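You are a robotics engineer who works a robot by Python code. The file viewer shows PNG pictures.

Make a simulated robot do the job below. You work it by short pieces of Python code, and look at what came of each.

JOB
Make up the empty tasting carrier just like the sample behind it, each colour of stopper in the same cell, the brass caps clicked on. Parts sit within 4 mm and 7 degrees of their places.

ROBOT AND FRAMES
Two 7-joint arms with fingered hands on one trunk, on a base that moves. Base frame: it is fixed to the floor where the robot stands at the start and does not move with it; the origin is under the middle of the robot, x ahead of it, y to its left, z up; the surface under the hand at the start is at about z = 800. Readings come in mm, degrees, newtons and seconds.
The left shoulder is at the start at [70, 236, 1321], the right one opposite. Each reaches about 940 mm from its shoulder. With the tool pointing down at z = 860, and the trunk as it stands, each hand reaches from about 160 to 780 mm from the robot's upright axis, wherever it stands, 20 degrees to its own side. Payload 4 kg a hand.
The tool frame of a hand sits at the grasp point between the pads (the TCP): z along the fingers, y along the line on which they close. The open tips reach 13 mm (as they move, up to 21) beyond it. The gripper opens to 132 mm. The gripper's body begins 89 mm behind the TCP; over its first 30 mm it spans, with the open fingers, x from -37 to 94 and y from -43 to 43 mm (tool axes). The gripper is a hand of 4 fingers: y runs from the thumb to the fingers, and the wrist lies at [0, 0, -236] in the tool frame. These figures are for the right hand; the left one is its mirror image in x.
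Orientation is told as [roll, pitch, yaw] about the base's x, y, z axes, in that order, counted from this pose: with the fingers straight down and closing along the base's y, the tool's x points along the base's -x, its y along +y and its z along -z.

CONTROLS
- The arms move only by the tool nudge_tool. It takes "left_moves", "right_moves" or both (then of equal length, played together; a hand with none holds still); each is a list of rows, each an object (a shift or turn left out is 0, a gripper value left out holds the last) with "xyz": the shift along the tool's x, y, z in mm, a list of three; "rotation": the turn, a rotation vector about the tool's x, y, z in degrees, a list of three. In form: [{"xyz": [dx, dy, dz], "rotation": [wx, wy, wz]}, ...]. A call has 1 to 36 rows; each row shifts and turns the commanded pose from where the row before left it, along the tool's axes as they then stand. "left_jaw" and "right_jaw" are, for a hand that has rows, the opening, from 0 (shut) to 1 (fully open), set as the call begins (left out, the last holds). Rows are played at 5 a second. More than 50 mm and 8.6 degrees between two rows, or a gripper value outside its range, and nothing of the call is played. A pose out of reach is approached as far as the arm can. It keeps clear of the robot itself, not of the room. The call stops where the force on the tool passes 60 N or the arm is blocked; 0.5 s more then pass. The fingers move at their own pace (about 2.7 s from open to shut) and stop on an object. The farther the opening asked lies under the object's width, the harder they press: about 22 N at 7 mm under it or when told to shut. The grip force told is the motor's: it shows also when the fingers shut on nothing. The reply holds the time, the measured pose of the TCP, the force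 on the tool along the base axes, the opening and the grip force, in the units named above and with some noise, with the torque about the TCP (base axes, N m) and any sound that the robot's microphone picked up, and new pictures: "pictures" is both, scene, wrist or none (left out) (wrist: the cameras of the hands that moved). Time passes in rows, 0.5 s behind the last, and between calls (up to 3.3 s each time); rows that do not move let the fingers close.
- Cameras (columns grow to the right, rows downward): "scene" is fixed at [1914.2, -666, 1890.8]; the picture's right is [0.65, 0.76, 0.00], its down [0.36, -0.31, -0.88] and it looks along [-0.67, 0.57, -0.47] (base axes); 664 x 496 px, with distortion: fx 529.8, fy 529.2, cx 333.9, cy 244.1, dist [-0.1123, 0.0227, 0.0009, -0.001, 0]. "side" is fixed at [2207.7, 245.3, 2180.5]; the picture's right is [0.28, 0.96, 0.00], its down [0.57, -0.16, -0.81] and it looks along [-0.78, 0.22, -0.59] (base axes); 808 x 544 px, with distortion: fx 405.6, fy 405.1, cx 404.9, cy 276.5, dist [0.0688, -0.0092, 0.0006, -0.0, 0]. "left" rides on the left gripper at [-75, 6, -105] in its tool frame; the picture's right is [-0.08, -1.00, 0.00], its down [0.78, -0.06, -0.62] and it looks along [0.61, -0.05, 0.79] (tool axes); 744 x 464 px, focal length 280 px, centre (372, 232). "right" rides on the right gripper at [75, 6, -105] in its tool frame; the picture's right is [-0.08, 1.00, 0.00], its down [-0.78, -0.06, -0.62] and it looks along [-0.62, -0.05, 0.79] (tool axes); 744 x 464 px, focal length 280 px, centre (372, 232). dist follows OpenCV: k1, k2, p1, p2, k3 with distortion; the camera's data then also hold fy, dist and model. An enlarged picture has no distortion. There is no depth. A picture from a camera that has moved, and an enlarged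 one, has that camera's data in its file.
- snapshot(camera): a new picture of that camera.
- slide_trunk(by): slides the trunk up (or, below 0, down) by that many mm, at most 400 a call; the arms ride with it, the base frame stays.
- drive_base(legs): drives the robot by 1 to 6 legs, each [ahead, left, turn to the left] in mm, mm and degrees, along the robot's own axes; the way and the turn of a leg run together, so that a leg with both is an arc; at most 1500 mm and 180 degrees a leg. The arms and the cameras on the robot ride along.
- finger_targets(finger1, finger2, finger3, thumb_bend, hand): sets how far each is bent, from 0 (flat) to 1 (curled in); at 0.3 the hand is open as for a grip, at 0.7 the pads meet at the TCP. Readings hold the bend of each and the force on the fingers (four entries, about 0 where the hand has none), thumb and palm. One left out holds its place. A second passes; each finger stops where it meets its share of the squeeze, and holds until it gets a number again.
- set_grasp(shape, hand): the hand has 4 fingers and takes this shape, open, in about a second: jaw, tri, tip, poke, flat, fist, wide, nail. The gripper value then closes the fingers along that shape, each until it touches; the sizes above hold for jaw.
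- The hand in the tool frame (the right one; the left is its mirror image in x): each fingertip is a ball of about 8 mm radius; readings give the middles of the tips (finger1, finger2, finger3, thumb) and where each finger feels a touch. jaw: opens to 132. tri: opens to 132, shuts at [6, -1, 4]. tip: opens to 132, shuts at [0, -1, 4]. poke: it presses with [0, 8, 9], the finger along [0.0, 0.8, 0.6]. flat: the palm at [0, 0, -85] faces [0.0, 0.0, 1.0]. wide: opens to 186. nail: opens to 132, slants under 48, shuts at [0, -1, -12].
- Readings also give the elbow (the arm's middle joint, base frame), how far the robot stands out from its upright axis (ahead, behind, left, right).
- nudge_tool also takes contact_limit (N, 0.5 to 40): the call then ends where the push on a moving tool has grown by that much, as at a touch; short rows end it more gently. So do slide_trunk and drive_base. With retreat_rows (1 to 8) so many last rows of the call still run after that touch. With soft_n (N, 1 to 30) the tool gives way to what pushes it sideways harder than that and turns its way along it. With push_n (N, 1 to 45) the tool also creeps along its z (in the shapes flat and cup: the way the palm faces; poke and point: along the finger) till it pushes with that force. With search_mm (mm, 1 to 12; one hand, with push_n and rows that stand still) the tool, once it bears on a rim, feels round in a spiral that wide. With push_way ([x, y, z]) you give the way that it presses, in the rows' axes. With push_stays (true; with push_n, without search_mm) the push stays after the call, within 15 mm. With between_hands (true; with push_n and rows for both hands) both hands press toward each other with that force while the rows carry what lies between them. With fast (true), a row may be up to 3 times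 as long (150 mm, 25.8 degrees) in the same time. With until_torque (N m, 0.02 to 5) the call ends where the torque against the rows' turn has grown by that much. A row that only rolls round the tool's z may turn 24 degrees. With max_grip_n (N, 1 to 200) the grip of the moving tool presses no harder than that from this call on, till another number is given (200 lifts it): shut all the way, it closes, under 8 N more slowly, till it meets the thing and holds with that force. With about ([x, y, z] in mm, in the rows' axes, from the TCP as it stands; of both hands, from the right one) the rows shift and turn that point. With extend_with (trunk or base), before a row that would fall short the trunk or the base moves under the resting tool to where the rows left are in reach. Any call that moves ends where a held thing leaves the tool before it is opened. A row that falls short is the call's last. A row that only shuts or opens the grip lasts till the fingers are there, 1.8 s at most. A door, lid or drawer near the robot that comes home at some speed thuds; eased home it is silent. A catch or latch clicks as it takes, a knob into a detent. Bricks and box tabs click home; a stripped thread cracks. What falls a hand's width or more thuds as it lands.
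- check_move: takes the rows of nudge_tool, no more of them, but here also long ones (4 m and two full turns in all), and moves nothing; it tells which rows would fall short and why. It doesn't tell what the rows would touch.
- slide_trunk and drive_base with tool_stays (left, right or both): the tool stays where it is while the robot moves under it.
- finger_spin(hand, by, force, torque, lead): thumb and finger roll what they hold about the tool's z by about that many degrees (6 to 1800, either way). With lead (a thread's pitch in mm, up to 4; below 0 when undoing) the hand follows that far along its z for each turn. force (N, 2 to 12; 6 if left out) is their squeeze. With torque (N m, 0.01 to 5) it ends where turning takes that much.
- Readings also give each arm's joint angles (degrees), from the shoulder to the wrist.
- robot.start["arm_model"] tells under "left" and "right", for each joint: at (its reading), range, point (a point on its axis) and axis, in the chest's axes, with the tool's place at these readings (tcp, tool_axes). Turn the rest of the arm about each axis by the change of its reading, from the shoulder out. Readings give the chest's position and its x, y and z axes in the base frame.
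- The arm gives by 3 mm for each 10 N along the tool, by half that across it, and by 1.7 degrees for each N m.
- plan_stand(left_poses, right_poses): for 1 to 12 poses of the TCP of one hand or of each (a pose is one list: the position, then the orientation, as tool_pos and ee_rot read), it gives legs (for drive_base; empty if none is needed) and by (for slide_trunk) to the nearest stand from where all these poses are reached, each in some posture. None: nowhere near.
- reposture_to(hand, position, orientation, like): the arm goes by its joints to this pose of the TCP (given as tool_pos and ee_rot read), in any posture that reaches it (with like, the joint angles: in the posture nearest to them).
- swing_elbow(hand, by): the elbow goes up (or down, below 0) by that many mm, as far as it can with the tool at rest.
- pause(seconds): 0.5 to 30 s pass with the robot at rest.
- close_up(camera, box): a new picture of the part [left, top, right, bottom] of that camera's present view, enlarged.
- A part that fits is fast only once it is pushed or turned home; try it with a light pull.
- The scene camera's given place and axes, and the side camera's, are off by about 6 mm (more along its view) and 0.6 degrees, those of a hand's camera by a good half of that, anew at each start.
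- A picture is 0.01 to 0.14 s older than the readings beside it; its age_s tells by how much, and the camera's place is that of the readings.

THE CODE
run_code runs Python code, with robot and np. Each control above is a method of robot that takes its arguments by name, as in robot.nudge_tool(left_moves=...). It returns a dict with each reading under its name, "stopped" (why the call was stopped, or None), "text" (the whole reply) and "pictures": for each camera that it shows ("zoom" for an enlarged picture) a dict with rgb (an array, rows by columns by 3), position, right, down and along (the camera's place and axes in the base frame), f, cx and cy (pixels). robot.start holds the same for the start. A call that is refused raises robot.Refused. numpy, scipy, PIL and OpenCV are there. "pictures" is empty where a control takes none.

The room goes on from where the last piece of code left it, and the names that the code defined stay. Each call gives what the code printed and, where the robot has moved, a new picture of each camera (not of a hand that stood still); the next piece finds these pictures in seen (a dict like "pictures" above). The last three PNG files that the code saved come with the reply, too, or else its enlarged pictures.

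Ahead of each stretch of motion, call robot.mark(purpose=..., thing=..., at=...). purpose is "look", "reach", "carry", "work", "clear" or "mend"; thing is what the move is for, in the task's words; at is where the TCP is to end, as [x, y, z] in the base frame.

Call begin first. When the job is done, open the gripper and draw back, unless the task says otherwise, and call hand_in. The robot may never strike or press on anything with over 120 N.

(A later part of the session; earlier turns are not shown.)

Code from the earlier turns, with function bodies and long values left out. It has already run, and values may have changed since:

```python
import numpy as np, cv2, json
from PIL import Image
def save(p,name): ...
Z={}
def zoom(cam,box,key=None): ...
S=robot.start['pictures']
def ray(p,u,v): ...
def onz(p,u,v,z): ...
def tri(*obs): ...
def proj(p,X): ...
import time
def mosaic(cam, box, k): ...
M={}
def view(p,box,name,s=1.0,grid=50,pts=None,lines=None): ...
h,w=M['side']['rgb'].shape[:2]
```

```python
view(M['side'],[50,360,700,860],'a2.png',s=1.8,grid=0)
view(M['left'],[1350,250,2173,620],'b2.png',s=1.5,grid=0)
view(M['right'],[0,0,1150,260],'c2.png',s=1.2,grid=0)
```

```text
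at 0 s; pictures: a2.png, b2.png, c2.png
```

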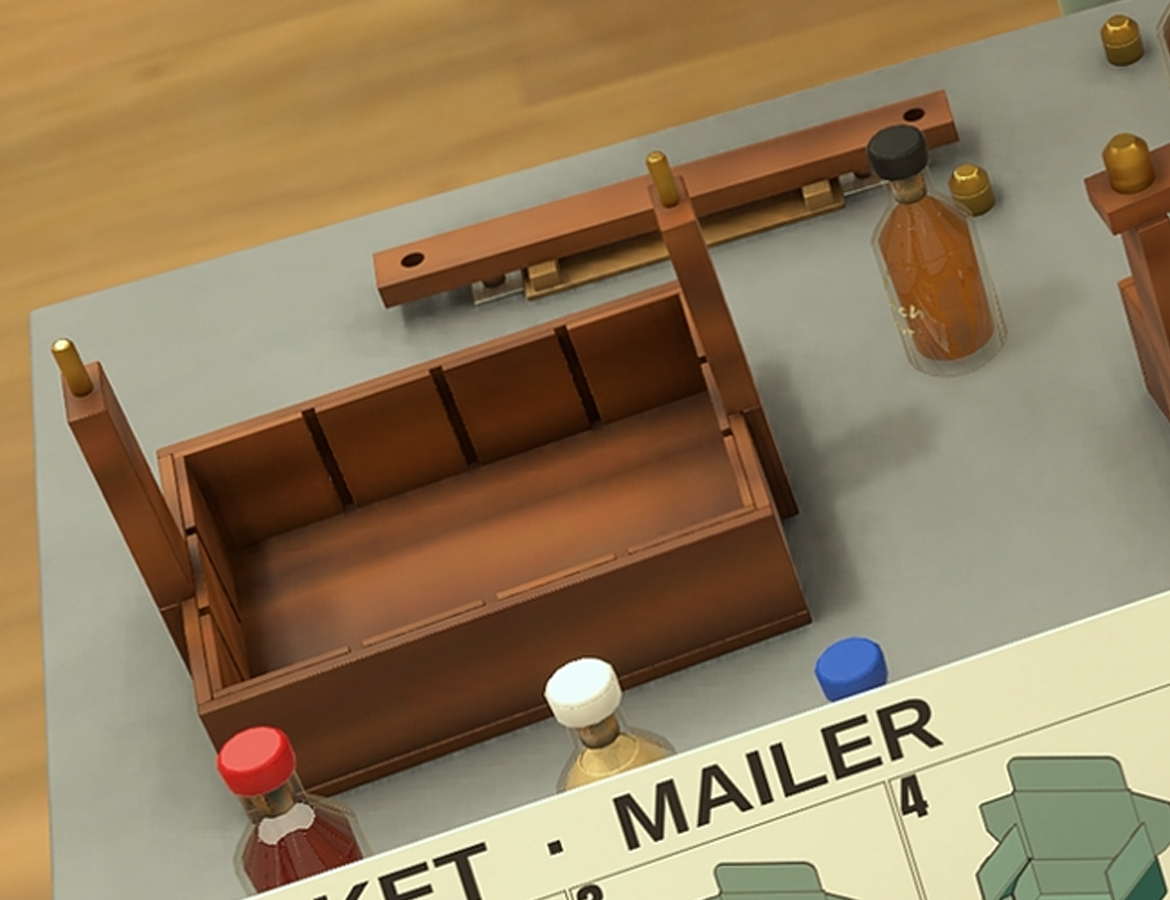

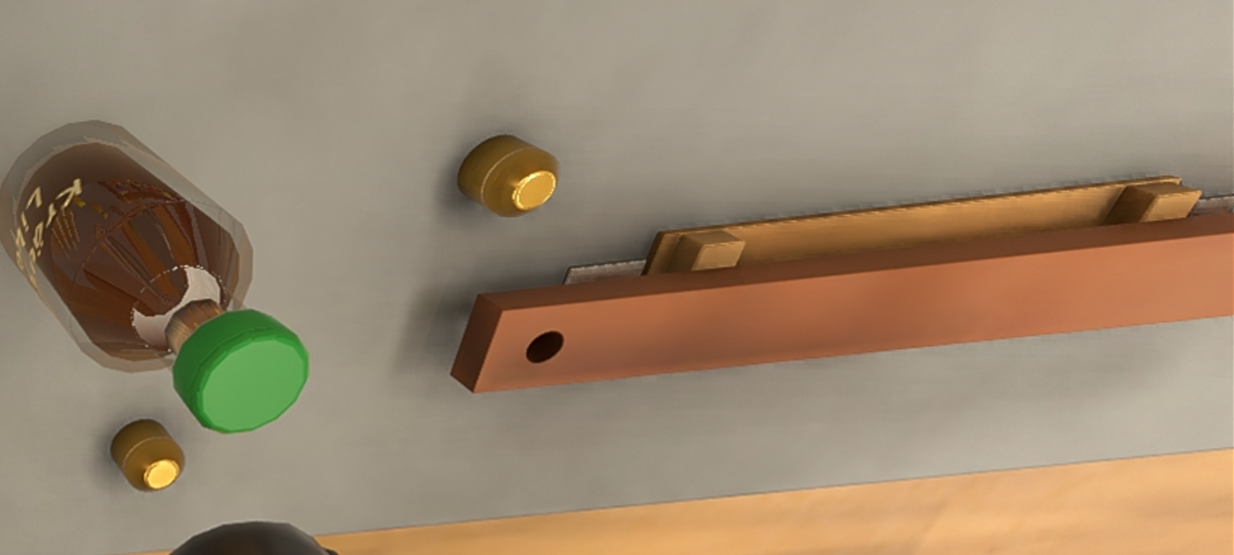

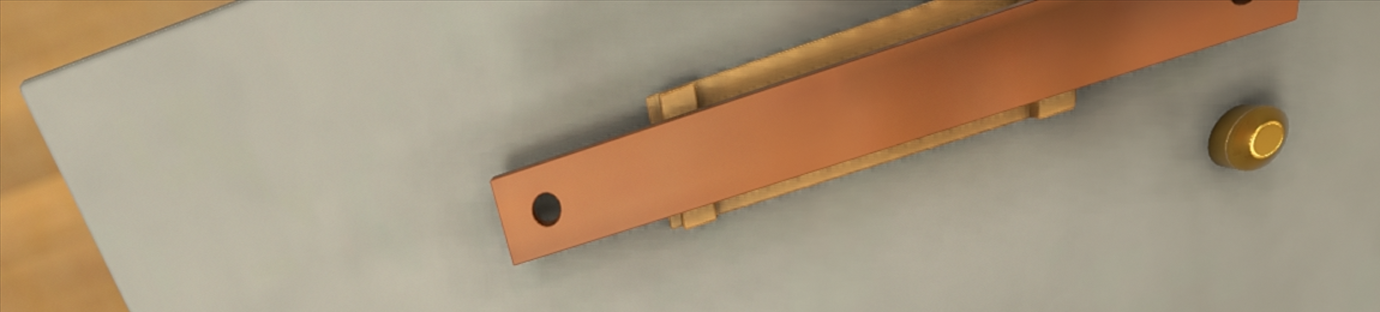

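```python
from scipy.optimize import least_squares
from scipy.spatial.transform import Rotation as Rot
crops={'scA':('scene',350,700,1.5),'rB':('right',300,340,1.6),'sdA':('side',50,360,1.8),'lB':('left',1350,250,1.5),'rC':('right',0,0,1.2),
'scR':('scene',1290,290,2.5),'sdR':('side',1010,170,3),'lR':('left',40,80,1.5),'sc':('scene',0,0,0.5),'sd':('side',0,0,0.6),'l':('left',0,0,.5),'r':('right',0,0,.5)}
O={
'NRt':[('scA',50,667),('rB',49,338),('sdA',158,450)],
'NLt':[('scA',605,306),('rB',792,111)],
'FLt':[('scA',943,493),('rB',838,575),('sdA',774,513)],
'FRt':[('scA',392,893),('rB',236,718),('sdA',200,716)],
'NRb':[('scA',88,822),('rB',77,243)],
'pinR':[('scA',127,436),('rB',103,855),('sdA',63,346)],
'pinL':[('scA',721,71),('sdA',656,157)],
'holeL':[('scA',648,133),('sdA',914,115),('lB',545,346)],
'holeR':[('sdA',413,260),('rC',546,209)],
'hNR':[('scA',64,445),('sdA',373,255),('rC',491,182)],
'hNL':[('scA',660,101),('sdA',946,90),('lB',474,393)],
'hFL':[('lB',502,309),('rC',1297,18)],
'hFR':[('rC',514,265),('sdA',381,289)],
'cap1':[('lB',534,189),('rC',1266,139),('sdA',968,172)],
'cap2':[('lB',160,473),('sdA',1121,23)],
'tNR':[('rC',21,85),('sdA',30,312),('sc',31,571)],
'tNL':[('sc',787,144),('sd',819,98.5),('l',118,368)],
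'tFL':[('sc',1143,273),('sd',998,322)],
'D1r':[('scR',85,303),('sdR',149,201),('lR',986,861)],
'D1l':[('scR',475,91),('sdR',621,69)],
'D2r':[('scR',135,392),('sdR',113,299),('lR',1012,731)],
'D2l':[('scR',650,101),('sdR',746,118)],
'D3r':[('scR',322,404),('sdR',241,352),('lR',860,599)],
'D3l':[('scR',706,181),('sdR',721,212),('lR',310,661)],
'D4l':[('scR',886,190),('sdR',852,264),('lR',95,519)],
'D5r':[('scR',569,508),('sdR',335,512),('lR',690,237)],
'D5l':[('scR',951,272),('sdR',828,364),('lR',45,325)],
}
def conv(c,u,v):
    cam,x0,y0,s=crops[c]; return cam,x0+u/s,y0+v/s
OB={k:[conv(*o) for o in v] for k,v in O.items()}
# stoppers by colour blobs
seeds={'green1':dict(sc=(503,290),sd=(425,197),l=(755,248)),
'blue1':dict(sc=(581,256),sd=(504,182),l=(590,244)),
'red1':dict(sc=(635,232),sd=(561,170),l=(465,245)),
'black1':dict(sc=(579,207),sd=(543,134),l=(489,360)),
'yellow1':dict(sc=(742,228),sd=(640,190),l=(265,90)),
'yellow2':dict(sc=(836,251),sd=(690,236)),
'green2':dict(sc=(899,295),sd=(698,296)),
'white1':dict(sc=(844,367),sd=(595,351)),
'black2':dict(sc=(456,377),sd=(329,266)),
'red2':dict(sc=(391,632),sd=(116,471),r=(268,472)),
'white2':dict(sc=(510,568),sd=(224,448),r=(364,467)),
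'blue2':dict(sc=(613,529),sd=(314,438),r=(444,470)),
'Sred':dict(sc=(659,343),sd=(480,285),r=(735,322)),
'Swhite':dict(sc=(749,309),sd=(570,273),r=(759,427)),
}
def blob(p,u,v,col,R):
    x0,y0=int(u-R),int(v-R)
    im=p['rgb'][max(y0,0):int(v+R),max(x0,0):int(u+R)]; x0=max(x0,0);y0=max(y0,0)
    hsv=cv2.cvtColor(cv2.GaussianBlur(im,(0,0),0.8),cv2.COLOR_RGB2HSV).astype(int);H,Sa,V=hsv[...,0],hsv[...,1],hsv[...,2]
    r_,g_,b_=[im[...,i].astype(int) for i in range(3)]
    m={'green':(H>40)&(H<85)&(Sa>90),'blue':(H>100)&(H<130)&(Sa>70),'red':((H<5)|(H>172))&(Sa>140)&(V>110),'yellow':(H>21)&(H<35)&(Sa>170)&(V>130),
       'white':(V>175)&(Sa<75),'black':(V<75)&(Sa<120)}[col].astype(np.uint8)
    m=cv2.morphologyEx(m,cv2.MORPH_OPEN,np.ones((5,5),np.uint8))
    n,lab,st,ce=cv2.connectedComponentsWithStats(m)
    if n<2: return None
    i=1+np.argmin([np.hypot(c[0]+x0-u,c[1]+y0-v)+(1000 if s[4]<100 else 0) for c,s in zip(ce[1:],st[1:])])
    cn=max(cv2.findContours((lab==i).astype(np.uint8),cv2.RETR_EXTERNAL,cv2.CHAIN_APPROX_NONE)[0],key=len); hull=cv2.convexHull(cn)
    mo=cv2.moments(hull); vis=im.copy(); cv2.polylines(vis,[hull],True,(255,0,255),1)
    return x0+mo['m10']/mo['m00']+.5,y0+mo['m01']/mo['m00']+.5,cv2.resize(vis,(120,120))
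ims=[]
for k,d in seeds.items():
    col=k.lstrip('S').rstrip('12'); OB[k]=[];row=[]
    for c,(u,v) in d.items():
        cam,U,V=conv(c,u,v); b=blob(M[cam],U,V,col,{'scene':45,'side':35,'left':80,'right':60}[cam])
        if b is None: print('miss',k,c); continue
        OB[k].append((cam,b[0],b[1])); row.append(b[2])
    while len(row)<3: row.append(np.zeros((120,120,3),np.uint8))
    ims.append(np.vstack(row))
Image.fromarray(np.vstack([np.hstack(ims[:7]),np.hstack(ims[7:])])).save('a.png')
```

```text
at 0 s; pictures: a.png
```

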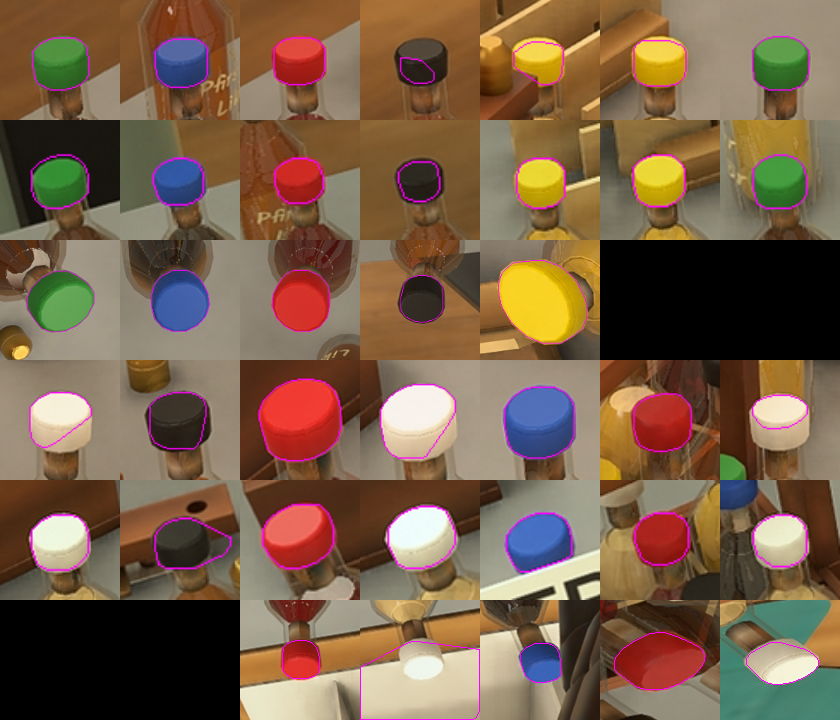

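```python
fix={('black1','sc'):(61.5,62),('yellow1','sc'):(58.5,61),('yellow2','sc'):(60.5,62),('green1','sd'):(60.5,62.5),('black1','sd'):(59,61),('white1','sc'):(61,61),('black2','sc'):(59,60),('white2','sc'):(59.5,62),('Swhite','sc'):(60.5,62),('black2','sd'):(62.5,63.5),('blue2','sd'):(60,63),('white2','r'):(61.5,60.5),('Swhite','r'):(62,63)}
for (k,c),(a,b) in fix.items():
    cam,U,V=conv(c,*seeds[k][c]); R={'scene':45,'side':35,'left':80,'right':60}[cam]
    OB[k]=[o for o in OB[k] if o[0]!=cam]+[(cam,int(U-R)+a*R/60,int(V-R)+b*R/60)]
def adj(p,x):
    R=Rot.from_rotvec(np.radians(x[3:6])).as_matrix(); q=dict(p)
    B=np.stack([p['right'],p['down'],p['along']],1); U,_,Vt=np.linalg.svd(B); B=R@U@Vt
    q['position']=np.array(p['position'])+x[:3]; q['right'],q['down'],q['along']=B.T; return q
cams=['scene','side','left','right']; keys=list(OB)
X0=np.array([tri(*[(M[c],u,v) for c,u,v in OB[k]])[0] for k in keys])
def res(x):
    C={c:adj(M[c],x[6*i:6*i+6]) for i,c in enumerate(cams)}; X=x[24:].reshape(-1,3); r=[]
    for k,Xk in zip(keys,X):
        for c,u,v in OB[k]: r+=list((proj(C[c],Xk)[0]-[u,v])/0.8)
    for i,c in enumerate(cams):
        sp,sa=(6,0.5) if i<2 else (2.2,0.3)
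        r+=list(x[6*i:6*i+3]/sp)+list(x[6*i+3:6*i+6]/sa)
    d=dict(zip(keys,X))
    for grp in (['NRt','NLt','FLt','FRt'],['tNR','tNL','tFL'],[k for k in seeds if k[0]!='S'],['D1r','D1l','D2r','D2l','D3r','D3l','D4l','D5r','D5l'],['cap1','cap2'],['pinL','pinR']):
        z=np.array([d[k][2] for k in grp]); r+=list((z-z.mean())/0.4)
    return np.array(r)
sol=least_squares(res,np.r_[np.zeros(24),X0.ravel()],loss='soft_l1')
CA={c:sol.x[6*i:6*i+6] for i,c in enumerate(cams)}
MC={c:adj(M[c],CA[c]) for c in cams}
P=dict(zip(keys,sol.x[24:].reshape(-1,3)))
np.set_printoptions(precision=2)
for c in cams: print(c,CA[c])
for k in keys: print(k,P[k].round(1),[round(float(np.linalg.norm(proj(MC[c],P[k])[0]-[u,v])),1) for c,u,v in OB[k]])
```

```text
scene [ 2.61  4.7  -6.85 -0.43  0.35 -0.01]
side [ 3.99  0.99 -1.28 -0.23  0.01  0.06]
left [ 0.35 -1.23  2.46 -0.12  0.47 -0.4 ]
right [-1.29  0.45 -0.94  0.04  0.05  0.06]
NRt [ 664.8 -389.5  863.5] [0.1, 0.2, 0.4]
NLt [ 613.2 -178.   863.3] [0.3, 0.3]
FLt [ 775.  -139.1  863.2] [0.7, 0.1, 0.5]
FRt [ 826.  -350.3  863.4] [0.7, 0.3, 1.2]
NRb [ 663.8 -389.9  798.6] [0.6, 0.9]
pinR [ 745.3 -371.4  994.7] [0.4, 0.5, 1.7]
pinL [ 694.5 -157.   994.9] [0.2, 0.2]
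holeL [478.2 -99.8 824.2] [0.3, 0.5, 0.3]
holeR [ 520.2 -316.3  824.5] [0.1, 0.0]
hNR [ 511.1 -333.9  824.4] [0.1, 0.5, 0.2]
hNL [462.5 -86.7 824.2] [0.4, 1.0, 0.1]
hFL [488.1 -81.1 824.3] [0.2, 0.2]
hFR [ 535.9 -329.   823.9] [0.4, 1.0]
cap1 [519.5 -76.7 817.8] [0.2, 0.2, 0.4]
cap2 [426.2  -7.1 817.8] [0.3, 0.6]
tNR [ 473.6 -491.9  795.7] [0.1, 1.3, 0.6]
tNL [251.8 656.5 795.5] [0.5, 0.8, 0.6]
tFL [842.7 768.6 795.8] [1.8, 0.8]
D1r [380.4 342.5 860.6] [1.2, 0.6, 0.8]
D1l [352.3 493.6 860.5] [0.3, 0.3]
D2r [426.3 326.2 860.5] [0.0, 0.2, 0.1]
D2l [389.  526.  860.5] [0.3, 0.3]
D3r [463.  358.6 860.4] [0.3, 0.7, 0.4]
D3l [434.9 509.4 860.6] [1.3, 0.3, 0.6]
D4l [471.5 542.1 860.6] [1.0, 0.2, 0.5]
D5r [545.8 373.9 860.3] [0.7, 0.7, 0.5]
D5l [517.5 525.2 860.5] [0.3, 0.3, 0.3]
green1 [503.3  40.5 914.4] [0.5, 0.1, 0.3]
blue1 [498.7 148.3 914.4] [0.3, 0.8, 0.3]
red1 [492.4 227.9 914.5] [0.4, 0.5, 0.3]
black1 [397.  210.9 914.5] [0.8, 0.8, 1.0]
yellow1 [571.7 329.3 914.7] [0.4, 0.3, 0.9]
yellow2 [688.5 380.5 914.6] [0.5, 0.3]
green2 [809.5 370.6 914.5] [0.2, 0.3]
white1 [873.1 233.6 914.6] [0.2, 0.3]
black2 [617.8 -82.6 914.6] [0.5, 0.6]
red2 [ 910.5 -303.4  914.4] [0.2, 0.1, 0.2]
white2 [ 909.3 -188.6  914.7] [0.3, 0.4, 0.8]
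blue2 [925.8 -91.2 914.5] [0.7, 0.3, 0.8]
Sred [717.6 107.9 922.5] [1.6, 1.7, 1.4]
Swhite [801.7 165.2 972.8] [78.4, 13.9, 66.8]
at 0 s; pictures: none, as the robot has not moved
```

```python
OB.pop('Swhite'); OB.pop('Sred'); keys=list(OB)
X0=np.array([P[k] for k in keys])
sol=least_squares(res,np.r_[np.zeros(24),X0.ravel()],loss='soft_l1')
CA={c:sol.x[6*i:6*i+6] for i,c in enumerate(cams)}
MC={c:adj(M[c],CA[c]) for c in cams}
P=dict(zip(keys,sol.x[24:].reshape(-1,3)))
for c in cams: print(c,CA[c])
for k in keys: print(k,P[k].round(1),end='; ')
print()
cc=np.mean([P[k] for k in['NRt','NLt','FLt','FRt']],0)
eb=(P['NLt']-P['NRt']+P['FLt']-P['FRt']); eb[2]=0; eb/=np.linalg.norm(eb); ea=np.array([eb[1],-eb[0],0])
RC=np.stack([ea,eb,[0,0,1]],1); print('centre',cc,'yaw',np.degrees(np.arctan2(ea[1],ea[0])))
def toC(X): return (X-cc)@RC
def cp(c,u,v,z):
    cam,U,V=conv(c,u,v); return onz(MC[cam],U,V,z)
def ct(*obs):
    return tri(*[(MC[conv(*o)[0]],)+conv(*o)[1:] for o in obs])
for k in['NRt','NLt','FLt','FRt','pinR','pinL','NRb']: print(k,toC(P[k]))
zt=cc[2]
for n,(u,v) in dict(g1a=(234,309),g1b=(249,305),g2a=(398,260),g2b=(416,254),g3a=(572,208),g3b=(591,202),g1back=(240,297),inNR=(90,356),inNL=(760,154),inFL=(806,561),inFR=(252,694),f1a=(374,673),f1b=(387,670),f2a=(514,641),f2b=(527,637),f3a=(658,606),f3b=(671,602),l1a=(779,300),l1b=(781,314),l2a=(794,440),l2b=(796,450)).items():
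    print(n,toC(cp('rB',u,v,zt)))
print('floor NL',toC(ct(('scA',625,462),('sdA',705,391))[0]))
print('floor FL',toC(ct(('rB',763,469),('scA',816,562))[0]))
print('post R top',toC(ct(('scA',94,497),('sdA',62,370),('rB',70,753))[0]),toC(ct(('scA',156,541),('sdA',68,421),('rB',99,825))[0]),toC(ct(('scA',198,513),('sdA',106,411),('rB',159,815))[0]))
print('post L top',toC(ct(('scA',682,129),('rB',931,544))[0]),toC(ct(('scA',746,162),('rB',933,639))[0]))
view(MC['scene'],[150,0,600,640],'a.png',s=1.5,grid=0)
view(MC['side'],[0,0,350,300],'b.png',s=3,grid=0)
```

```text
scene [ 2.15  3.85 -6.53 -0.42  0.32 -0.02]
side [ 3.64  1.35 -0.11 -0.24 -0.03  0.07]
left [ 0.08 -1.38  2.14 -0.12  0.43 -0.39]
right [-0.82  0.57 -1.02 -0.    0.14  0.02]
NRt [ 664.7 -389.9  863. ]; NLt [ 613.2 -178.2  862.9]; FLt [ 774.9 -139.4  862.7]; FRt [ 825.8 -350.7  862.9]; NRb [ 663.6 -390.2  798.1]; pinR [ 745.3 -371.8  994.4]; pinL [ 694.3 -157.3  994.4]; holeL [ 478.1 -100.   823.6]; holeR [ 520.1 -316.6  824. ]; hNR [ 511.  -334.2  823.8]; hNL [462.4 -87.  823.6]; hFL [488.1 -81.3 823.9]; hFR [ 535.8 -329.3  823.3]; cap1 [519.5 -76.9 817.4]; cap2 [426.2  -7.3 817.4]; tNR [ 473.3 -492.4  795.1]; tNL [251.6 656.5 794.9]; tFL [842.5 768.8 795.2]; D1r [380.2 342.4 860. ]; D1l [352.1 493.6 859.9]; D2r [426.1 326.1 859.9]; D2l [388.9 526.  859.9]; D3r [462.9 358.5 859.9]; D3l [434.8 509.3 860. ]; D4l [471.3 542.1 860.1]; D5r [545.7 373.8 859.8]; D5l [517.3 525.2 860. ]; green1 [503.2  40.3 913.9]; blue1 [498.6 148.1 913.9]; red1 [492.3 227.8 913.9]; black1 [396.8 210.7 913.9]; yellow1 [571.5 329.2 914.2]; yellow2 [688.3 380.5 914. ]; green2 [809.2 370.6 913.9]; white1 [872.8 233.5 914.1]; black2 [617.6 -82.9 914. ]; red2 [ 910.2 -303.8  913.9]; white2 [ 909.  -188.9  914.2]; blue2 [925.6 -91.5 913.9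]; 
centre [ 719.64 -264.57  862.89] yaw 13.617188940110285
NRt [ -82.89 -108.88    0.12]
NLt [-83.14 108.97   0.  ]
FLt [ 83.14 108.63  -0.17]
FRt [  82.89 -108.71    0.05]
pinR [  -0.31 -110.21  131.47]
pinL [  0.6  110.18 131.56]
NRb [ -84.02 -108.95  -64.78]
g1a [-74.56 -53.08   0.  ]
g1b [-74.41 -48.45   0.  ]
g2a [-74.54  -2.98   0.  ]
g2b [-74.72   2.42   0.  ]
g3a [-74.52  47.61   0.  ]
g3b [-74.61  53.     0.  ]
g1back [-77.66 -50.1    0.  ]
inNR [-73.34 -99.69   0.  ]
inNL [-73.88  99.45   0.  ]
inFL [73.4  98.75  0.  ]
inFR [ 73.24 -99.21  -0.  ]
f1a [ 77.13 -53.96   0.  ]
f1b [ 77.18 -49.11   0.  ]
f2a [77.83 -2.65 -0.  ]
f2b [77.42  2.11  0.  ]
f3a [77.59 48.24 -0.  ]
f3b [77.19 52.79  0.  ]
l1a [-27.71  99.93   0.  ]
l1b [-22.91 100.03   0.  ]
l2a [23.05 99.49  0.  ]
l2b [27.06 99.74  0.  ]
floor NL [-67.92  95.57 -51.86]
floor FL [ 48.21  88.09 -27.03]
post R top [ -15.19 -116.64  106.95] [  14.7  -118.53  106.01] [  15.93 -103.62  106.07]
post L top [-15.74 104.13 105.97] [ 15.19 103.7  106.04]
at 0 s; pictures: a.png, b.png
```

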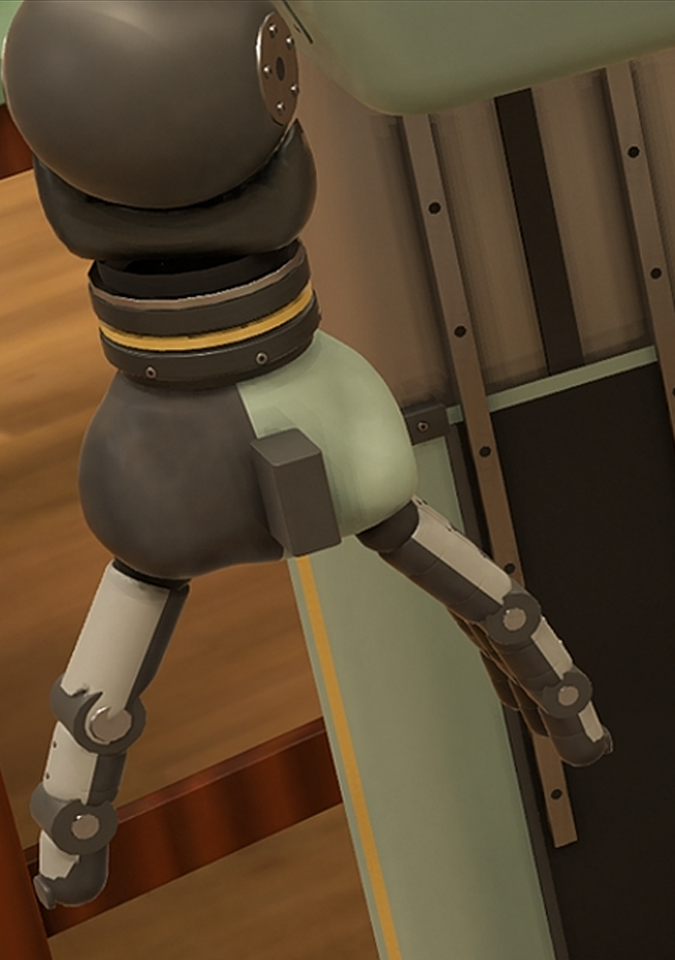

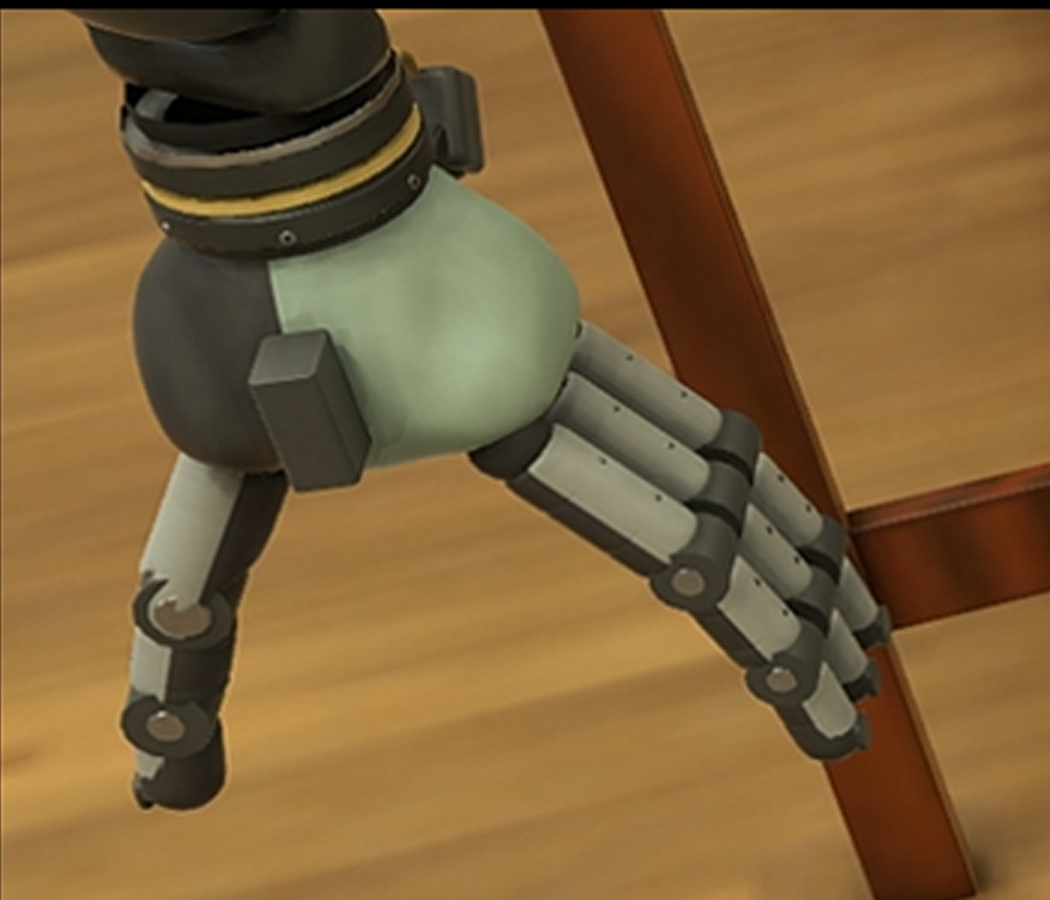

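```python
crops['hA']=('scene',150,0,1.5); crops['hB']=('side',0,0,3)
R0=np.diag([-1.,1,-1])
def Rof(e): return Rot.from_euler('xyz',e,degrees=True).as_matrix()@R0
def eof(R): return Rot.from_matrix(R@R0).as_euler('xyz',degrees=True)
st=robot.start
Rr=Rof(st['right_ee_rot']); pr=np.array(st['right_tool_pos'])
for n,a,b in [('pip',(514,618),(686,579)),('dip',(567,694),(779,680)),('t1',(110,725),(183,617)),('t2',(85,826),(163,725)),('tip3',(581,742),(828,730)),('tipT',(78,878),(190,775))]:
    X,e=ct(('hA',)+a,('hB',)+b); print(n,(X-pr)@Rr,np.round(e,1))
tips=lambda s,h:np.array(s[h+'_fingertips'])@Rof(s[h+'_ee_rot']).T+s[h+'_tool_pos']
allt=np.vstack([tips(st,'right'),tips(st,'left')])
view(MC['scene'],[130,100,1450,650],'a.png',s=1.0,grid=0,pts=allt)
view(MC['side'],[0,0,1050,300],'b.png',s=1.3,grid=0,pts=allt)
for h in ['left','right']:
    p=S[h]; R=Rof(st[h+'_ee_rot']); print(h,(p['position']-st[h+'_tool_pos'])@R, R.T@p['right'],R.T@p['down'],R.T@p['along'])
# bottle size
for n,c,u,v,z in [('stopL','scA',601,840,914),('stopR','scA',696,835,914)]:
    cam,U,V=conv(c,u,v); o,d=ray(MC[cam],U,V); X=P['red2']; print(n,np.linalg.norm(np.cross(X-o,d)))
print(Z.keys())
```

```text
pip [-32.35  58.86 -47.94] [0.1 0.1]
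dip [-31.79  70.27 -15.69] [0.3 0.3]
t1 [-10.35 -56.42 -44.99] [0.1 0.1]
t2 [-10.36 -70.32 -15.54] [0.1 0.1]
tip3 [-23.14  74.19   6.86] [0. 0.]
tipT [  0.95 -73.56   6.96] [0. 0.]
left [ -73.45    6.57 -102.76] [-0.08 -1.    0.  ] [ 0.79 -0.06 -0.62] [ 0.61 -0.05  0.79]
right [  73.7    5.1 -104.3] [-0.08  1.   -0.  ] [-0.79 -0.06 -0.62] [-0.61 -0.05  0.79]
stopL 13.153319100954073
stopR 12.919246262920472
dict_keys(['s1', 's2', 'd1', 's3', 'd2', 'l1', 's4', 'd3', 'r1', 'r2', 'r3', 'l2'])
at 0 s; pictures: a.png, b.png
```

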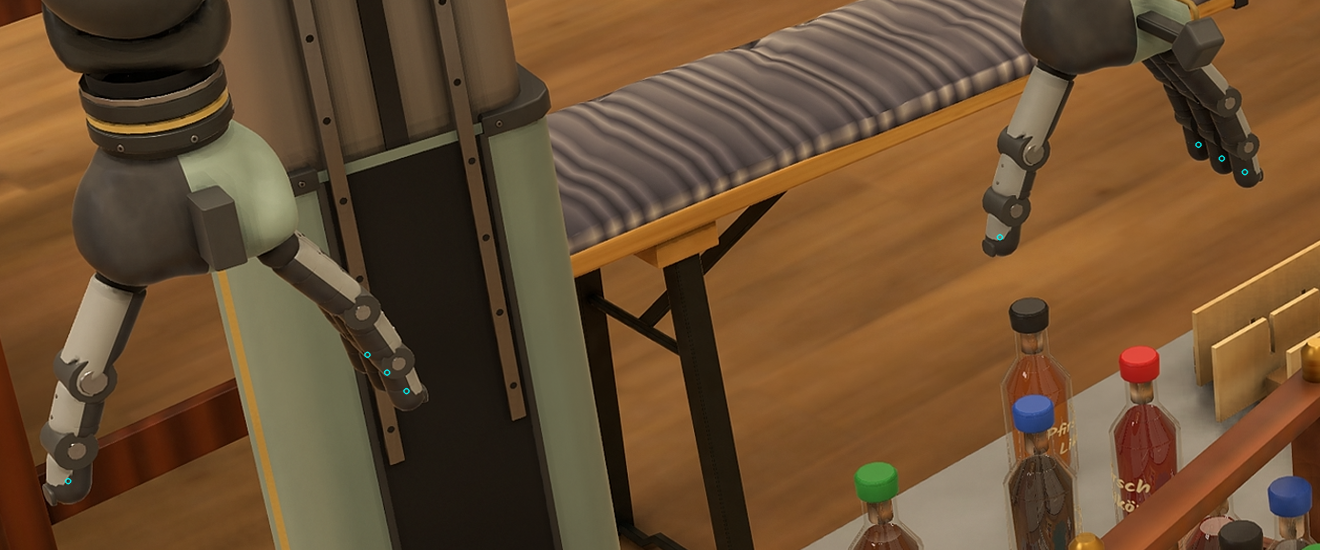

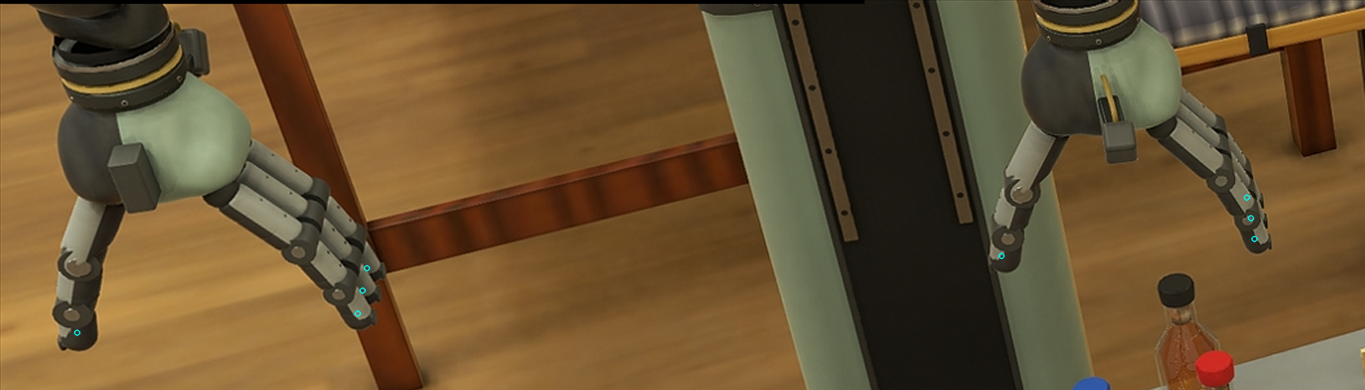

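```python
zoom('left',[330,180,500,290],'base')
zoom('scene',[40,330,260,496],'leg')
zoom('side',[100,110,420,330],'rob')
LP=[[407,426,855,0,0,100.5],[366,418,855,0,0,100.5],[531,450,855,0,0,100.5],[744,-259,855,0,0,103.6],[731,-314,865,0,0,13.6],[809,371,918,0,0,100],[873,233,918,0,0,100],[397,211,918,0,0,100],[750,-180,925,0,0,100]]
RP=[[618,-83,918,0,0,-76],[910,-304,918,0,0,-76],[926,-91,918,0,0,-76],[499,-208,820,0,0,-79],[426,-7,812,0,0,-79],[720,-265,980,0,0,-76]]
for a in [dict(left_poses=LP,right_poses=RP),dict(left_poses=LP[:5]),dict(left_poses=LP),dict(right_poses=RP)]:
    r=robot.plan_stand(**a); print(r['text'])
```

```text
base 4.22 times; it has an f, cx and cy of its own {'f': 1182.0, 'cx': 190.6, 'cy': 219.3} (464, 744, 3)
leg 2.75 times; it has an f, cx and cy of its own {'f': 1459.4, 'cx': 862.9, 'cy': -238.0} (498, 664, 3)
rob 2.49 times; it has an f, cx and cy of its own {'f': 1011.9, 'cx': 752.7, 'cy': 411.5} (545, 808, 3)
legs: None
by: None
legs: [[225.0, -225.0, 0.0]]
by: -100.0
legs: [[300.0, -150.0, 0.0], [0.0, 0.0, -15.0]]
by: 100.0
legs: [[300.0, 75.0, 0.0]]
by: 0.0
at 0 s; pictures: scene, side, 053_zoom.png, 054_zoom.png, 055_zoom.png
```

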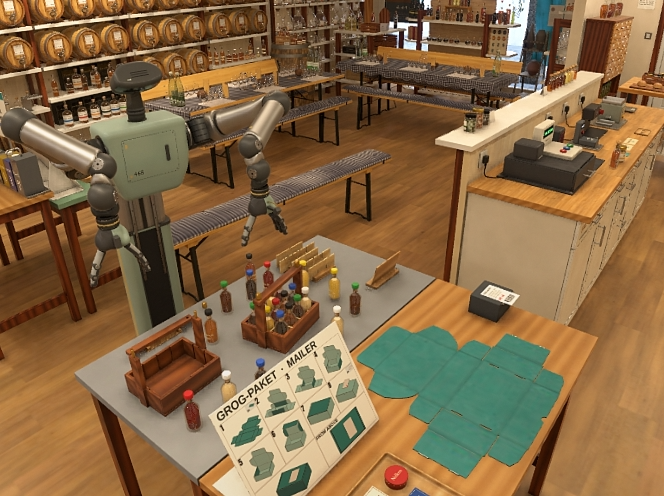

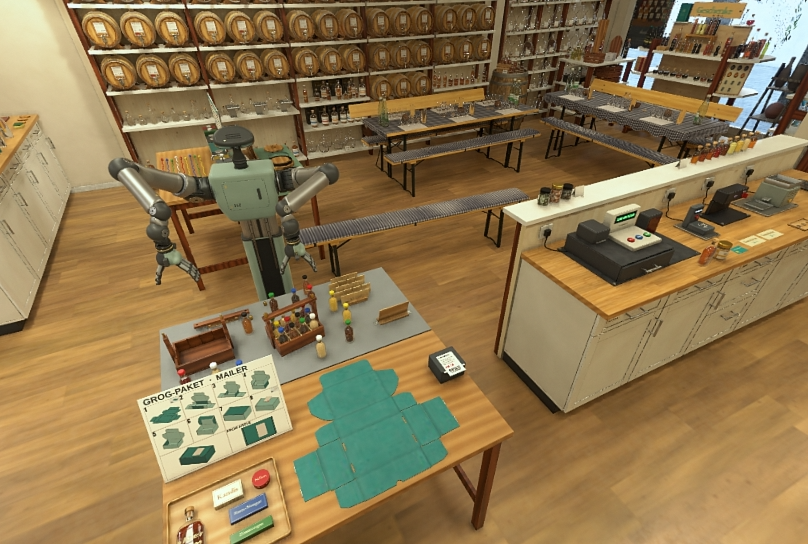

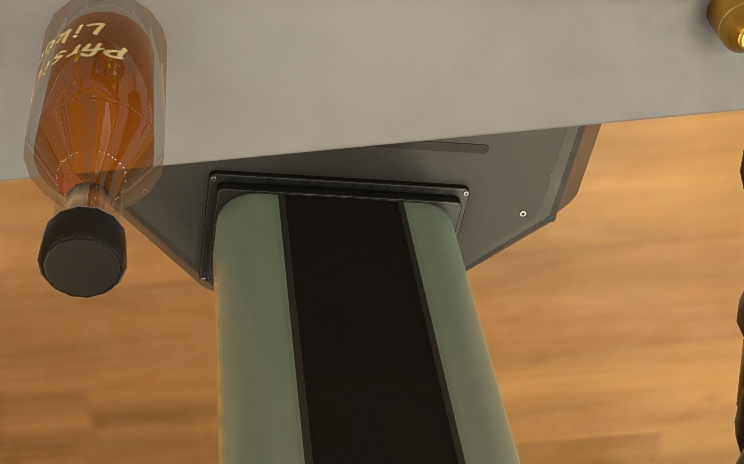

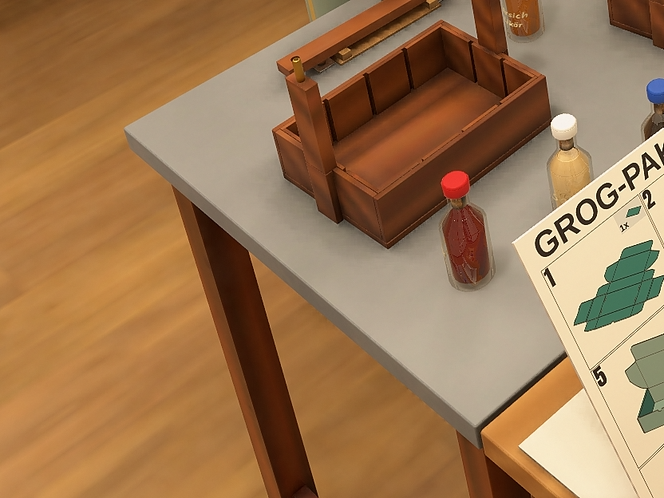

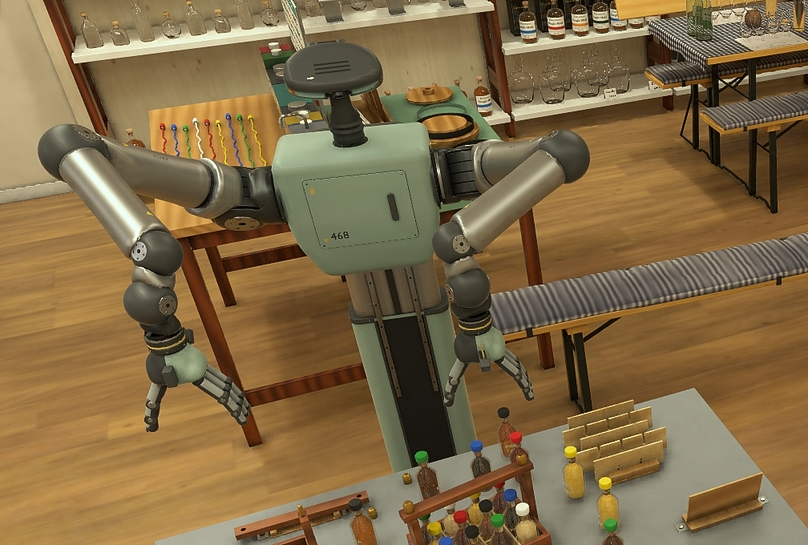

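```python
AM=robot.start['arm_model']
def fk(h,q,full=False):
    m=AM[h]; R=np.eye(3); t=np.zeros(3); pts=[];axs=[]
    for i in range(7):
        p=R@np.array(m['point'][i])+t; a=R@np.array(m['axis'][i]); a=a/np.linalg.norm(a); pts.append(p);axs.append(a)
        Ri=Rot.from_rotvec(a*np.radians(q[i]-m['at'][i])).as_matrix()
        R=Ri@R; t=Ri@(t-p)+p
    P_=R@np.array(m['tcp'])+t; Rt=R@np.array(m['tool_axes']).T
    return (P_,Rt,np.array(pts),np.array(axs)) if full else (P_,Rt)
def ik(h,p,R,q0,w=0.02):
    rg=np.array(AM[h]['range']); mid=rg.mean(1); hw=(rg[:,1]-rg[:,0])/2
    def f(q):
        a,b=fk(h,q); return np.r_[(a-p),np.degrees(Rot.from_matrix(b@R.T).as_rotvec())*3,w*(q-q0)*0.3,0.6*((q-mid)/hw)**6]
    s=least_squares(f,np.clip(q0,rg[:,0]+1,rg[:,1]-1),bounds=(rg[:,0],rg[:,1]),max_nfev=60)
    return s.x,np.linalg.norm(s.fun[:6]),np.min(np.minimum(s.x-rg[:,0],rg[:,1]-s.x))
def inchest(stand,pose):
    x,y,th,z=stand; Rc=Rot.from_euler('z',th,degrees=True).as_matrix()
    return Rc.T@(np.array(pose[:3])-[x,y,z])-[4,0,0], Rc.T@Rof(pose[3:])
def test(stand,h,poses):
    for ps in poses:
        p,R=inchest(stand,ps); q,e,mg=ik(h,p,R,np.array(AM[h]['at'][:6]+[0]))
        print(h,ps,'err %.1f margin %.0f'%(e,mg),q.round(0), 'elbow z',round(fk(h,q,True)[2][3][2]+stand[3]))
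# column and base measures
for n,(u,v),z in [('plateFR',(468,187),250),('plateFL',(210,172),250),('cornerR',(556,217),230),('edgeR',(590,127),230)]:
    print(n,onz(adj(Z['base'],CA['left']),u,v,z))
print('col top front', ct(('sc',250,124),('sd',300,0))[0] if False else '')
print('leg',[onz(adj(Z['leg'],CA['scene']),u,v,z) for u,v,z in[(172,186,760),(268,497,250)]])
LP=[[407,426,855,0,0,100.5],[366,418,855,0,0,100.5],[531,450,855,0,0,100.5],[744,-259,855,0,0,103.6],[744,-259,1000,0,0,103.6],[731,-314,865,0,0,13.6],[731,-314,865,0,0,193.6],[809,371,918,0,0,100],[873,233,918,0,0,100],[397,211,918,0,0,100],[750,-180,925,0,0,100],[787,-326,1080,0,0,100]]
RP=[[618,-83,918,0,0,-76],[910,-304,918,0,0,-76],[926,-91,918,0,0,-76],[499,-208,820,0,0,-79],[426,-7,812,0,0,-79],[720,-265,980,0,0,-76]]
for stand in [(250,-190,0,1220),(270,-190,5,1200)]:
    print(stand); test(stand,'left',LP); test(stand,'right',RP)
```

```text
plateFR [ -59.43 -121.95  250.  ]
plateFL [-58.94 129.83 250.  ]
cornerR [-105.45 -226.14  230.  ]
edgeR [   5.   -229.69  230.  ]
col top front 
leg [array([ 553.15, -475.87,  760.  ]), array([ 555.63, -477.5 ,  250.  ])]
(250, -190, 0, 1220)
left [407, 426, 855, 0, 0, 100.5] err 0.0 margin 17 [ 69. 125. -93. 116. -67.   2. -88.] elbow z 1280
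left [366, 418, 855, 0, 0, 100.5] err 0.0 margin 16 [ 68. 131. -96. 119. -64.   2. -92.] elbow z 1292
left [531, 450, 855, 0, 0, 100.5] err 0.0 margin 10 [ 69. 105. -85. 100. -74.   3. -84.] elbow z 1243
left [744, -259, 855, 0, 0, 103.6] err 0.0 margin 19 [ 101.   -4. -116.   84.  -65.   14.   12.] elbow z 1276
left [744, -259, 1000, 0, 0, 103.6] err 0.0 margin 18 [ 120.   -3. -114.   88.  -66.   31.   15.] elbow z 1386
left [731, -314, 865, 0, 0, 13.6] err 0.0 margin 10 [ 104.  -13. -117.   78.  -63.   19.  -74.] elbow z 1285
left [731, -314, 865, 0, 0, 193.6] err 0.0 margin 11 [  99.  -12. -111.   76.  -69.   15.  102.] elbow z 1265
left [809, 371, 918, 0, 0, 100] err 0.0 margin 10 [ 112.   55. -132.   63.  -74.   22.  -74.] elbow z 1285
left [873, 233, 918, 0, 0, 100] err 0.0 margin 13 [ 109.   40. -130.   65.  -71.   24.  -56.] elbow z 1295
left [397, 211, 918, 0, 0, 100] err 99.8 margin 0 [ 127.   73. -147.  144.  -84.    8.  -16.] elbow z 1273
left [750, -180, 925, 0, 0, 100] err 0.0 margin 19 [ 112.    8. -116.   97.  -65.   19.    8.] elbow z 1339
left [787, -326, 1080, 0, 0, 100] err 0.0 margin 3 [ 129.  -20. -123.   61.  -65.   54.    2.] elbow z 1406
right [618, -83, 918, 0, 0, -76] err 131.8 margin 0 [-66. 147.  62. 133. -34.   1. 172.] elbow z 1333
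right [910, -304, 918, 0, 0, -76] err 76.7 margin 0 [-66. 147.  53.  95. -44.  13. 141.] elbow z 1329
right [926, -91, 918, 0, 0, -76] err 189.1 margin 0 [-66. 147.  55. 106. -25.   5. 152.] elbow z 1330
right [499, -208, 820, 0, 0, -79] err 98.8 margin 0 [-66. 147.  41. 144. -29.  -9. 172.] elbow z 1323
right [426, -7, 812, 0, 0, -79] err 246.5 margin 0 [-66. 147.  46. 144. -16.  -1. 172.] elbow z 1325
right [720, -265, 980, 0, 0, -76] err 30.1 margin 0 [-66. 147.  73. 117. -69.  15. 162.] elbow z 1339
(270, -190, 5, 1200)
left [407, 426, 855, 0, 0, 100.5] err 0.0 margin 14 [ 66. 121. -86. 118. -70.   3. -87.] elbow z 1266
left [366, 418, 855, 0, 0, 100.5] err 0.0 margin 16 [ 67. 128. -89. 121. -68.   3. -91.] elbow z 1275
left [531, 450, 855, 0, 0, 100.5] err 0.0 margin 5 [ 63. 101. -75. 101. -79.   3. -83.] elbow z 1224
left [744, -259, 855, 0, 0, 103.6] err 0.0 margin 14 [ 104.   -9. -114.   84.  -66.   16.   13.] elbow z 1269
left [744, -259, 1000, 0, 0, 103.6] err 0.0 margin 15 [ 123.   -8. -111.   87.  -66.   34.   15.] elbow z 1379
left [731, -314, 865, 0, 0, 13.6] err 0.0 margin 5 [ 105.  -18. -113.   77.  -65.   20.  -75.] elbow z 1274
left [731, -314, 865, 0, 0, 193.6] err 0.0 margin 6 [ 102.  -17. -109.   76.  -71.   17.  102.] elbow z 1257
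left [809, 371, 918, 0, 0, 100] err 0.0 margin 10 [ 114.   49. -133.   64.  -74.   25.  -72.] elbow z 1281
left [873, 233, 918, 0, 0, 100] err 0.0 margin 13 [ 111.   34. -130.   66.  -71.   27.  -55.] elbow z 1291
left [397, 211, 918, 0, 0, 100] err 95.7 margin 0 [ 134.   70. -147.  144.  -84.   16.  -20.] elbow z 1276
left [750, -180, 925, 0, 0, 100] err 0.0 margin 20 [ 115.    3. -114.   97.  -64.   22.    8.] elbow z 1335
left [787, -326, 1080, 0, 0, 100] err 4.9 margin 0 [ 135.  -23. -123.   65.  -55.   58.   10.] elbow z 1408
right [618, -83, 918, 0, 0, -76] err 111.3 margin 0 [-66. 147.  64. 133. -39.   4. 172.] elbow z 1314
right [910, -304, 918, 0, 0, -76] err 40.4 margin 0 [-66. 147.  57.  92. -58.  17. 142.] elbow z 1310
right [926, -91, 918, 0, 0, -76] err 145.2 margin 0 [-66. 147.  57. 104. -33.   7. 156.] elbow z 1311
right [499, -208, 820, 0, 0, -79] err 89.1 margin 0 [-66. 147.  40. 144. -29.  -6. 172.] elbow z 1303
right [426, -7, 812, 0, 0, -79] err 230.5 margin 0 [-66. 147.  45. 144. -15.  -1. 172.] elbow z 1305
right [720, -265, 980, 0, 0, -76] err 6.3 margin 0 [-66. 147.  78. 120. -79.  18. 168.] elbow z 1321
at 0 s; pictures: none, as the robot has not moved
```

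```python
def rv(a,th):
    K=np.array([[0,-a[2],a[1]],[a[2],0,-a[0]],[-a[1],a[0],0]]); return np.eye(3)+np.sin(th)*K+(1-np.cos(th))*K@K
AMn={h:dict(p=np.array(AM[h]['point']),a=np.array(AM[h]['axis'])/np.linalg.norm(AM[h]['axis'],axis=1)[:,None],at=np.array(AM[h]['at']),tcp=np.array(AM[h]['tcp']),T=np.array(AM[h]['tool_axes']).T,rg=np.array(AM[h]['range'])) for h in('left','right')}
def fk(h,q,full=False):
    m=AMn[h]; R=np.eye(3); t=np.zeros(3); pts=[];axs=[]
    for i in range(7):
        p=R@m['p'][i]+t; a=R@m['a'][i]; pts.append(p);axs.append(a)
        Ri=rv(a,np.radians(q[i]-m['at'][i])); R=Ri@R; t=Ri@(t-p)+p
    return (R@m['tcp']+t,R@m['T'],np.array(pts),np.array(axs))
def ik(h,p,R,q0,it=40):
    m=AMn[h]; rg=m['rg']; q=np.array(q0,float)
    for k in range(it):
        a,b,pts,axs=fk(h,q); E=R@b.T; w=0.5*np.array([E[2,1]-E[1,2],E[0,2]-E[2,0],E[1,0]-E[0,1]])
        if np.trace(E)<1: w=Rot.from_matrix(E).as_rotvec()
        e=np.r_[p-a,w*300]; J=np.vstack([np.cross(axs,a-pts).T,axs.T*300])*np.pi/180
        g=np.exp(-(q-rg[:,0])/10)-np.exp(-(rg[:,1]-q)/10)
        Jp=J.T@np.linalg.inv(J@J.T+0.05*np.eye(6)); dq=Jp@e+(np.eye(7)-Jp@J)@g*12*(k<it-6)
        dq*=min(1,20/np.abs(dq).max()); q=np.clip(q+dq,rg[:,0],rg[:,1])
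    return q,np.linalg.norm(e),np.min(np.minimum(q-rg[:,0],rg[:,1]-q))
QN=np.array([95,35,-110,100,-65,15,0.])
def test(stand,h,poses,pr=True):
    out=[]
    for ps in poses:
        p,R=inchest(stand,ps); q,e,mg=ik(h,p,R,QN); out.append(mg if e<1 else -e)
        if pr: print(h,ps,'err %.1f margin %.0f'%(e,mg),q.round(0), 'elbow z',round(fk(h,q)[2][3][2]+stand[3]))
    return np.array(out)
LP=[[407,426,855,0,0,100.5],[531,450,855,0,0,100.5],[744,-259,855,0,0,103.6],[731,-314,865,0,0,13.6],[809,371,918,0,0,100],[873,233,918,0,0,100],[397,211,918,0,0,100],[397,211,1020,0,0,100],[503,40,918,0,0,100],[503,40,1050,0,0,100],[499,148,1050,0,0,100],[787,-326,1030,0,0,100]]
RP=[[618,-83,918,0,0,-76],[910,-304,918,0,0,-76],[926,-91,918,0,0,-76],[926,-91,1030,0,0,-76],[499,-208,820,0,0,-79],[499,-208,1010,0,0,-79],[426,-7,812,0,0,-79],[720,-265,980,0,0,-76]]
t0=time.time(); out=[]
for x in (170,210,250):
  for y in (-220,-160,-100):
    for th in (-10,0,10):
      for z in (1240,1320,1400):
        s=(x,y,th,z); a=test(s,'left',LP,0); b=test(s,'right',RP,0); out.append((min(a.min(),b.min()),s,a.round(0),b.round(0)))
out.sort(key=lambda o:-o[0])
for o in out[:10]: print(o)
print(time.time()-t0)
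```

```text
(np.float64(-185.35893838528017), (210, -220, 0, 1240), array([  21.,    8.,   21.,   12.,   10.,   12.,  -56.,  -79.,  -58.,  -73., -158.,    5.]), array([ -15.,    8., -185., -167., -114., -163.,  -92.,   12.]))
(np.float64(-185.49317168079588), (250, -100, 0, 1400), array([  26.,   31.,  -55., -175.,   25.,   24.,  -14., -185.,    9.,  -71., -110., -161.]), array([   1.,   18., -145.,    1.,   10., -140.,  -31.,   19.]))
(np.float64(-186.83197904516143), (250, -220, 0, 1400), array([  23.,   31.,   20.,   12.,   25.,   24.,    9.,  -38.,    6., -101.,  -37.,   10.]), array([   3.,   19., -187., -163.,   -5., -171.,    0.,   13.]))
(np.float64(-190.55376808769188), (210, -160, -10, 1240), array([  15.,   19.,   22.,   17.,    8.,   12., -163., -164., -124., -135., -107.,   10.]), array([   2., -113., -191., -151.,  -64., -114.,  -87.,   20.]))
(np.float64(-192.21528280610892), (250, -160, -10, 1240), array([  10.,   23.,   23.,   18.,    5.,   11., -174., -174., -192., -192., -172.,   14.]), array([ -20.,   12., -168., -151., -105., -157., -110.,   15.]))
(np.float64(-192.32364965966295), (250, -160, 0, 1240), array([  23.,   12.,   13.,    5.,   11.,   15., -188., -192., -125., -138., -140.,  -18.]), array([ -58.,   17.,  -84.,  -84., -150., -191., -178.,   10.]))
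(np.float64(-194.2597143090499), (210, -220, 0, 1320), array([  27.,   24.,   19.,   11.,   15.,   18.,    1.,  -69.,    1.,  -79., -100.,    6.]), array([   1.,    2., -194., -180.,  -57., -156.,  -35.,   14.]))
(np.float64(-195.33049225120408), (210, -160, 10, 1240), array([  10.,   10.,  -54., -142.,   13.,    3.,  -86., -195.,    2.,   -3.,   -2., -182.]), array([ -60.,   16.,  -78., -103., -146., -183., -188.,   12.]))
(np.float64(-195.55666320068917), (250, -220, 0, 1320), array([  29.,   24.,   22.,   13.,   17.,   18.,  -14., -101.,  -46., -143.,  -94.,   10.]), array([ -23.,   16., -174., -142.,  -91., -196.,  -59.,    8.]))
(np.float64(-196.09739760427283), (210, -220, 0, 1400), array([ 26.,  32.,  17.,   8.,   4.,   7.,  11., -10.,  12., -38.,   0.,   5.]), array([   9., -107., -196., -190.,    4., -130.,    1.,   18.]))
17.809205532073975
at 0 s; pictures: none, as the robot has not moved
```

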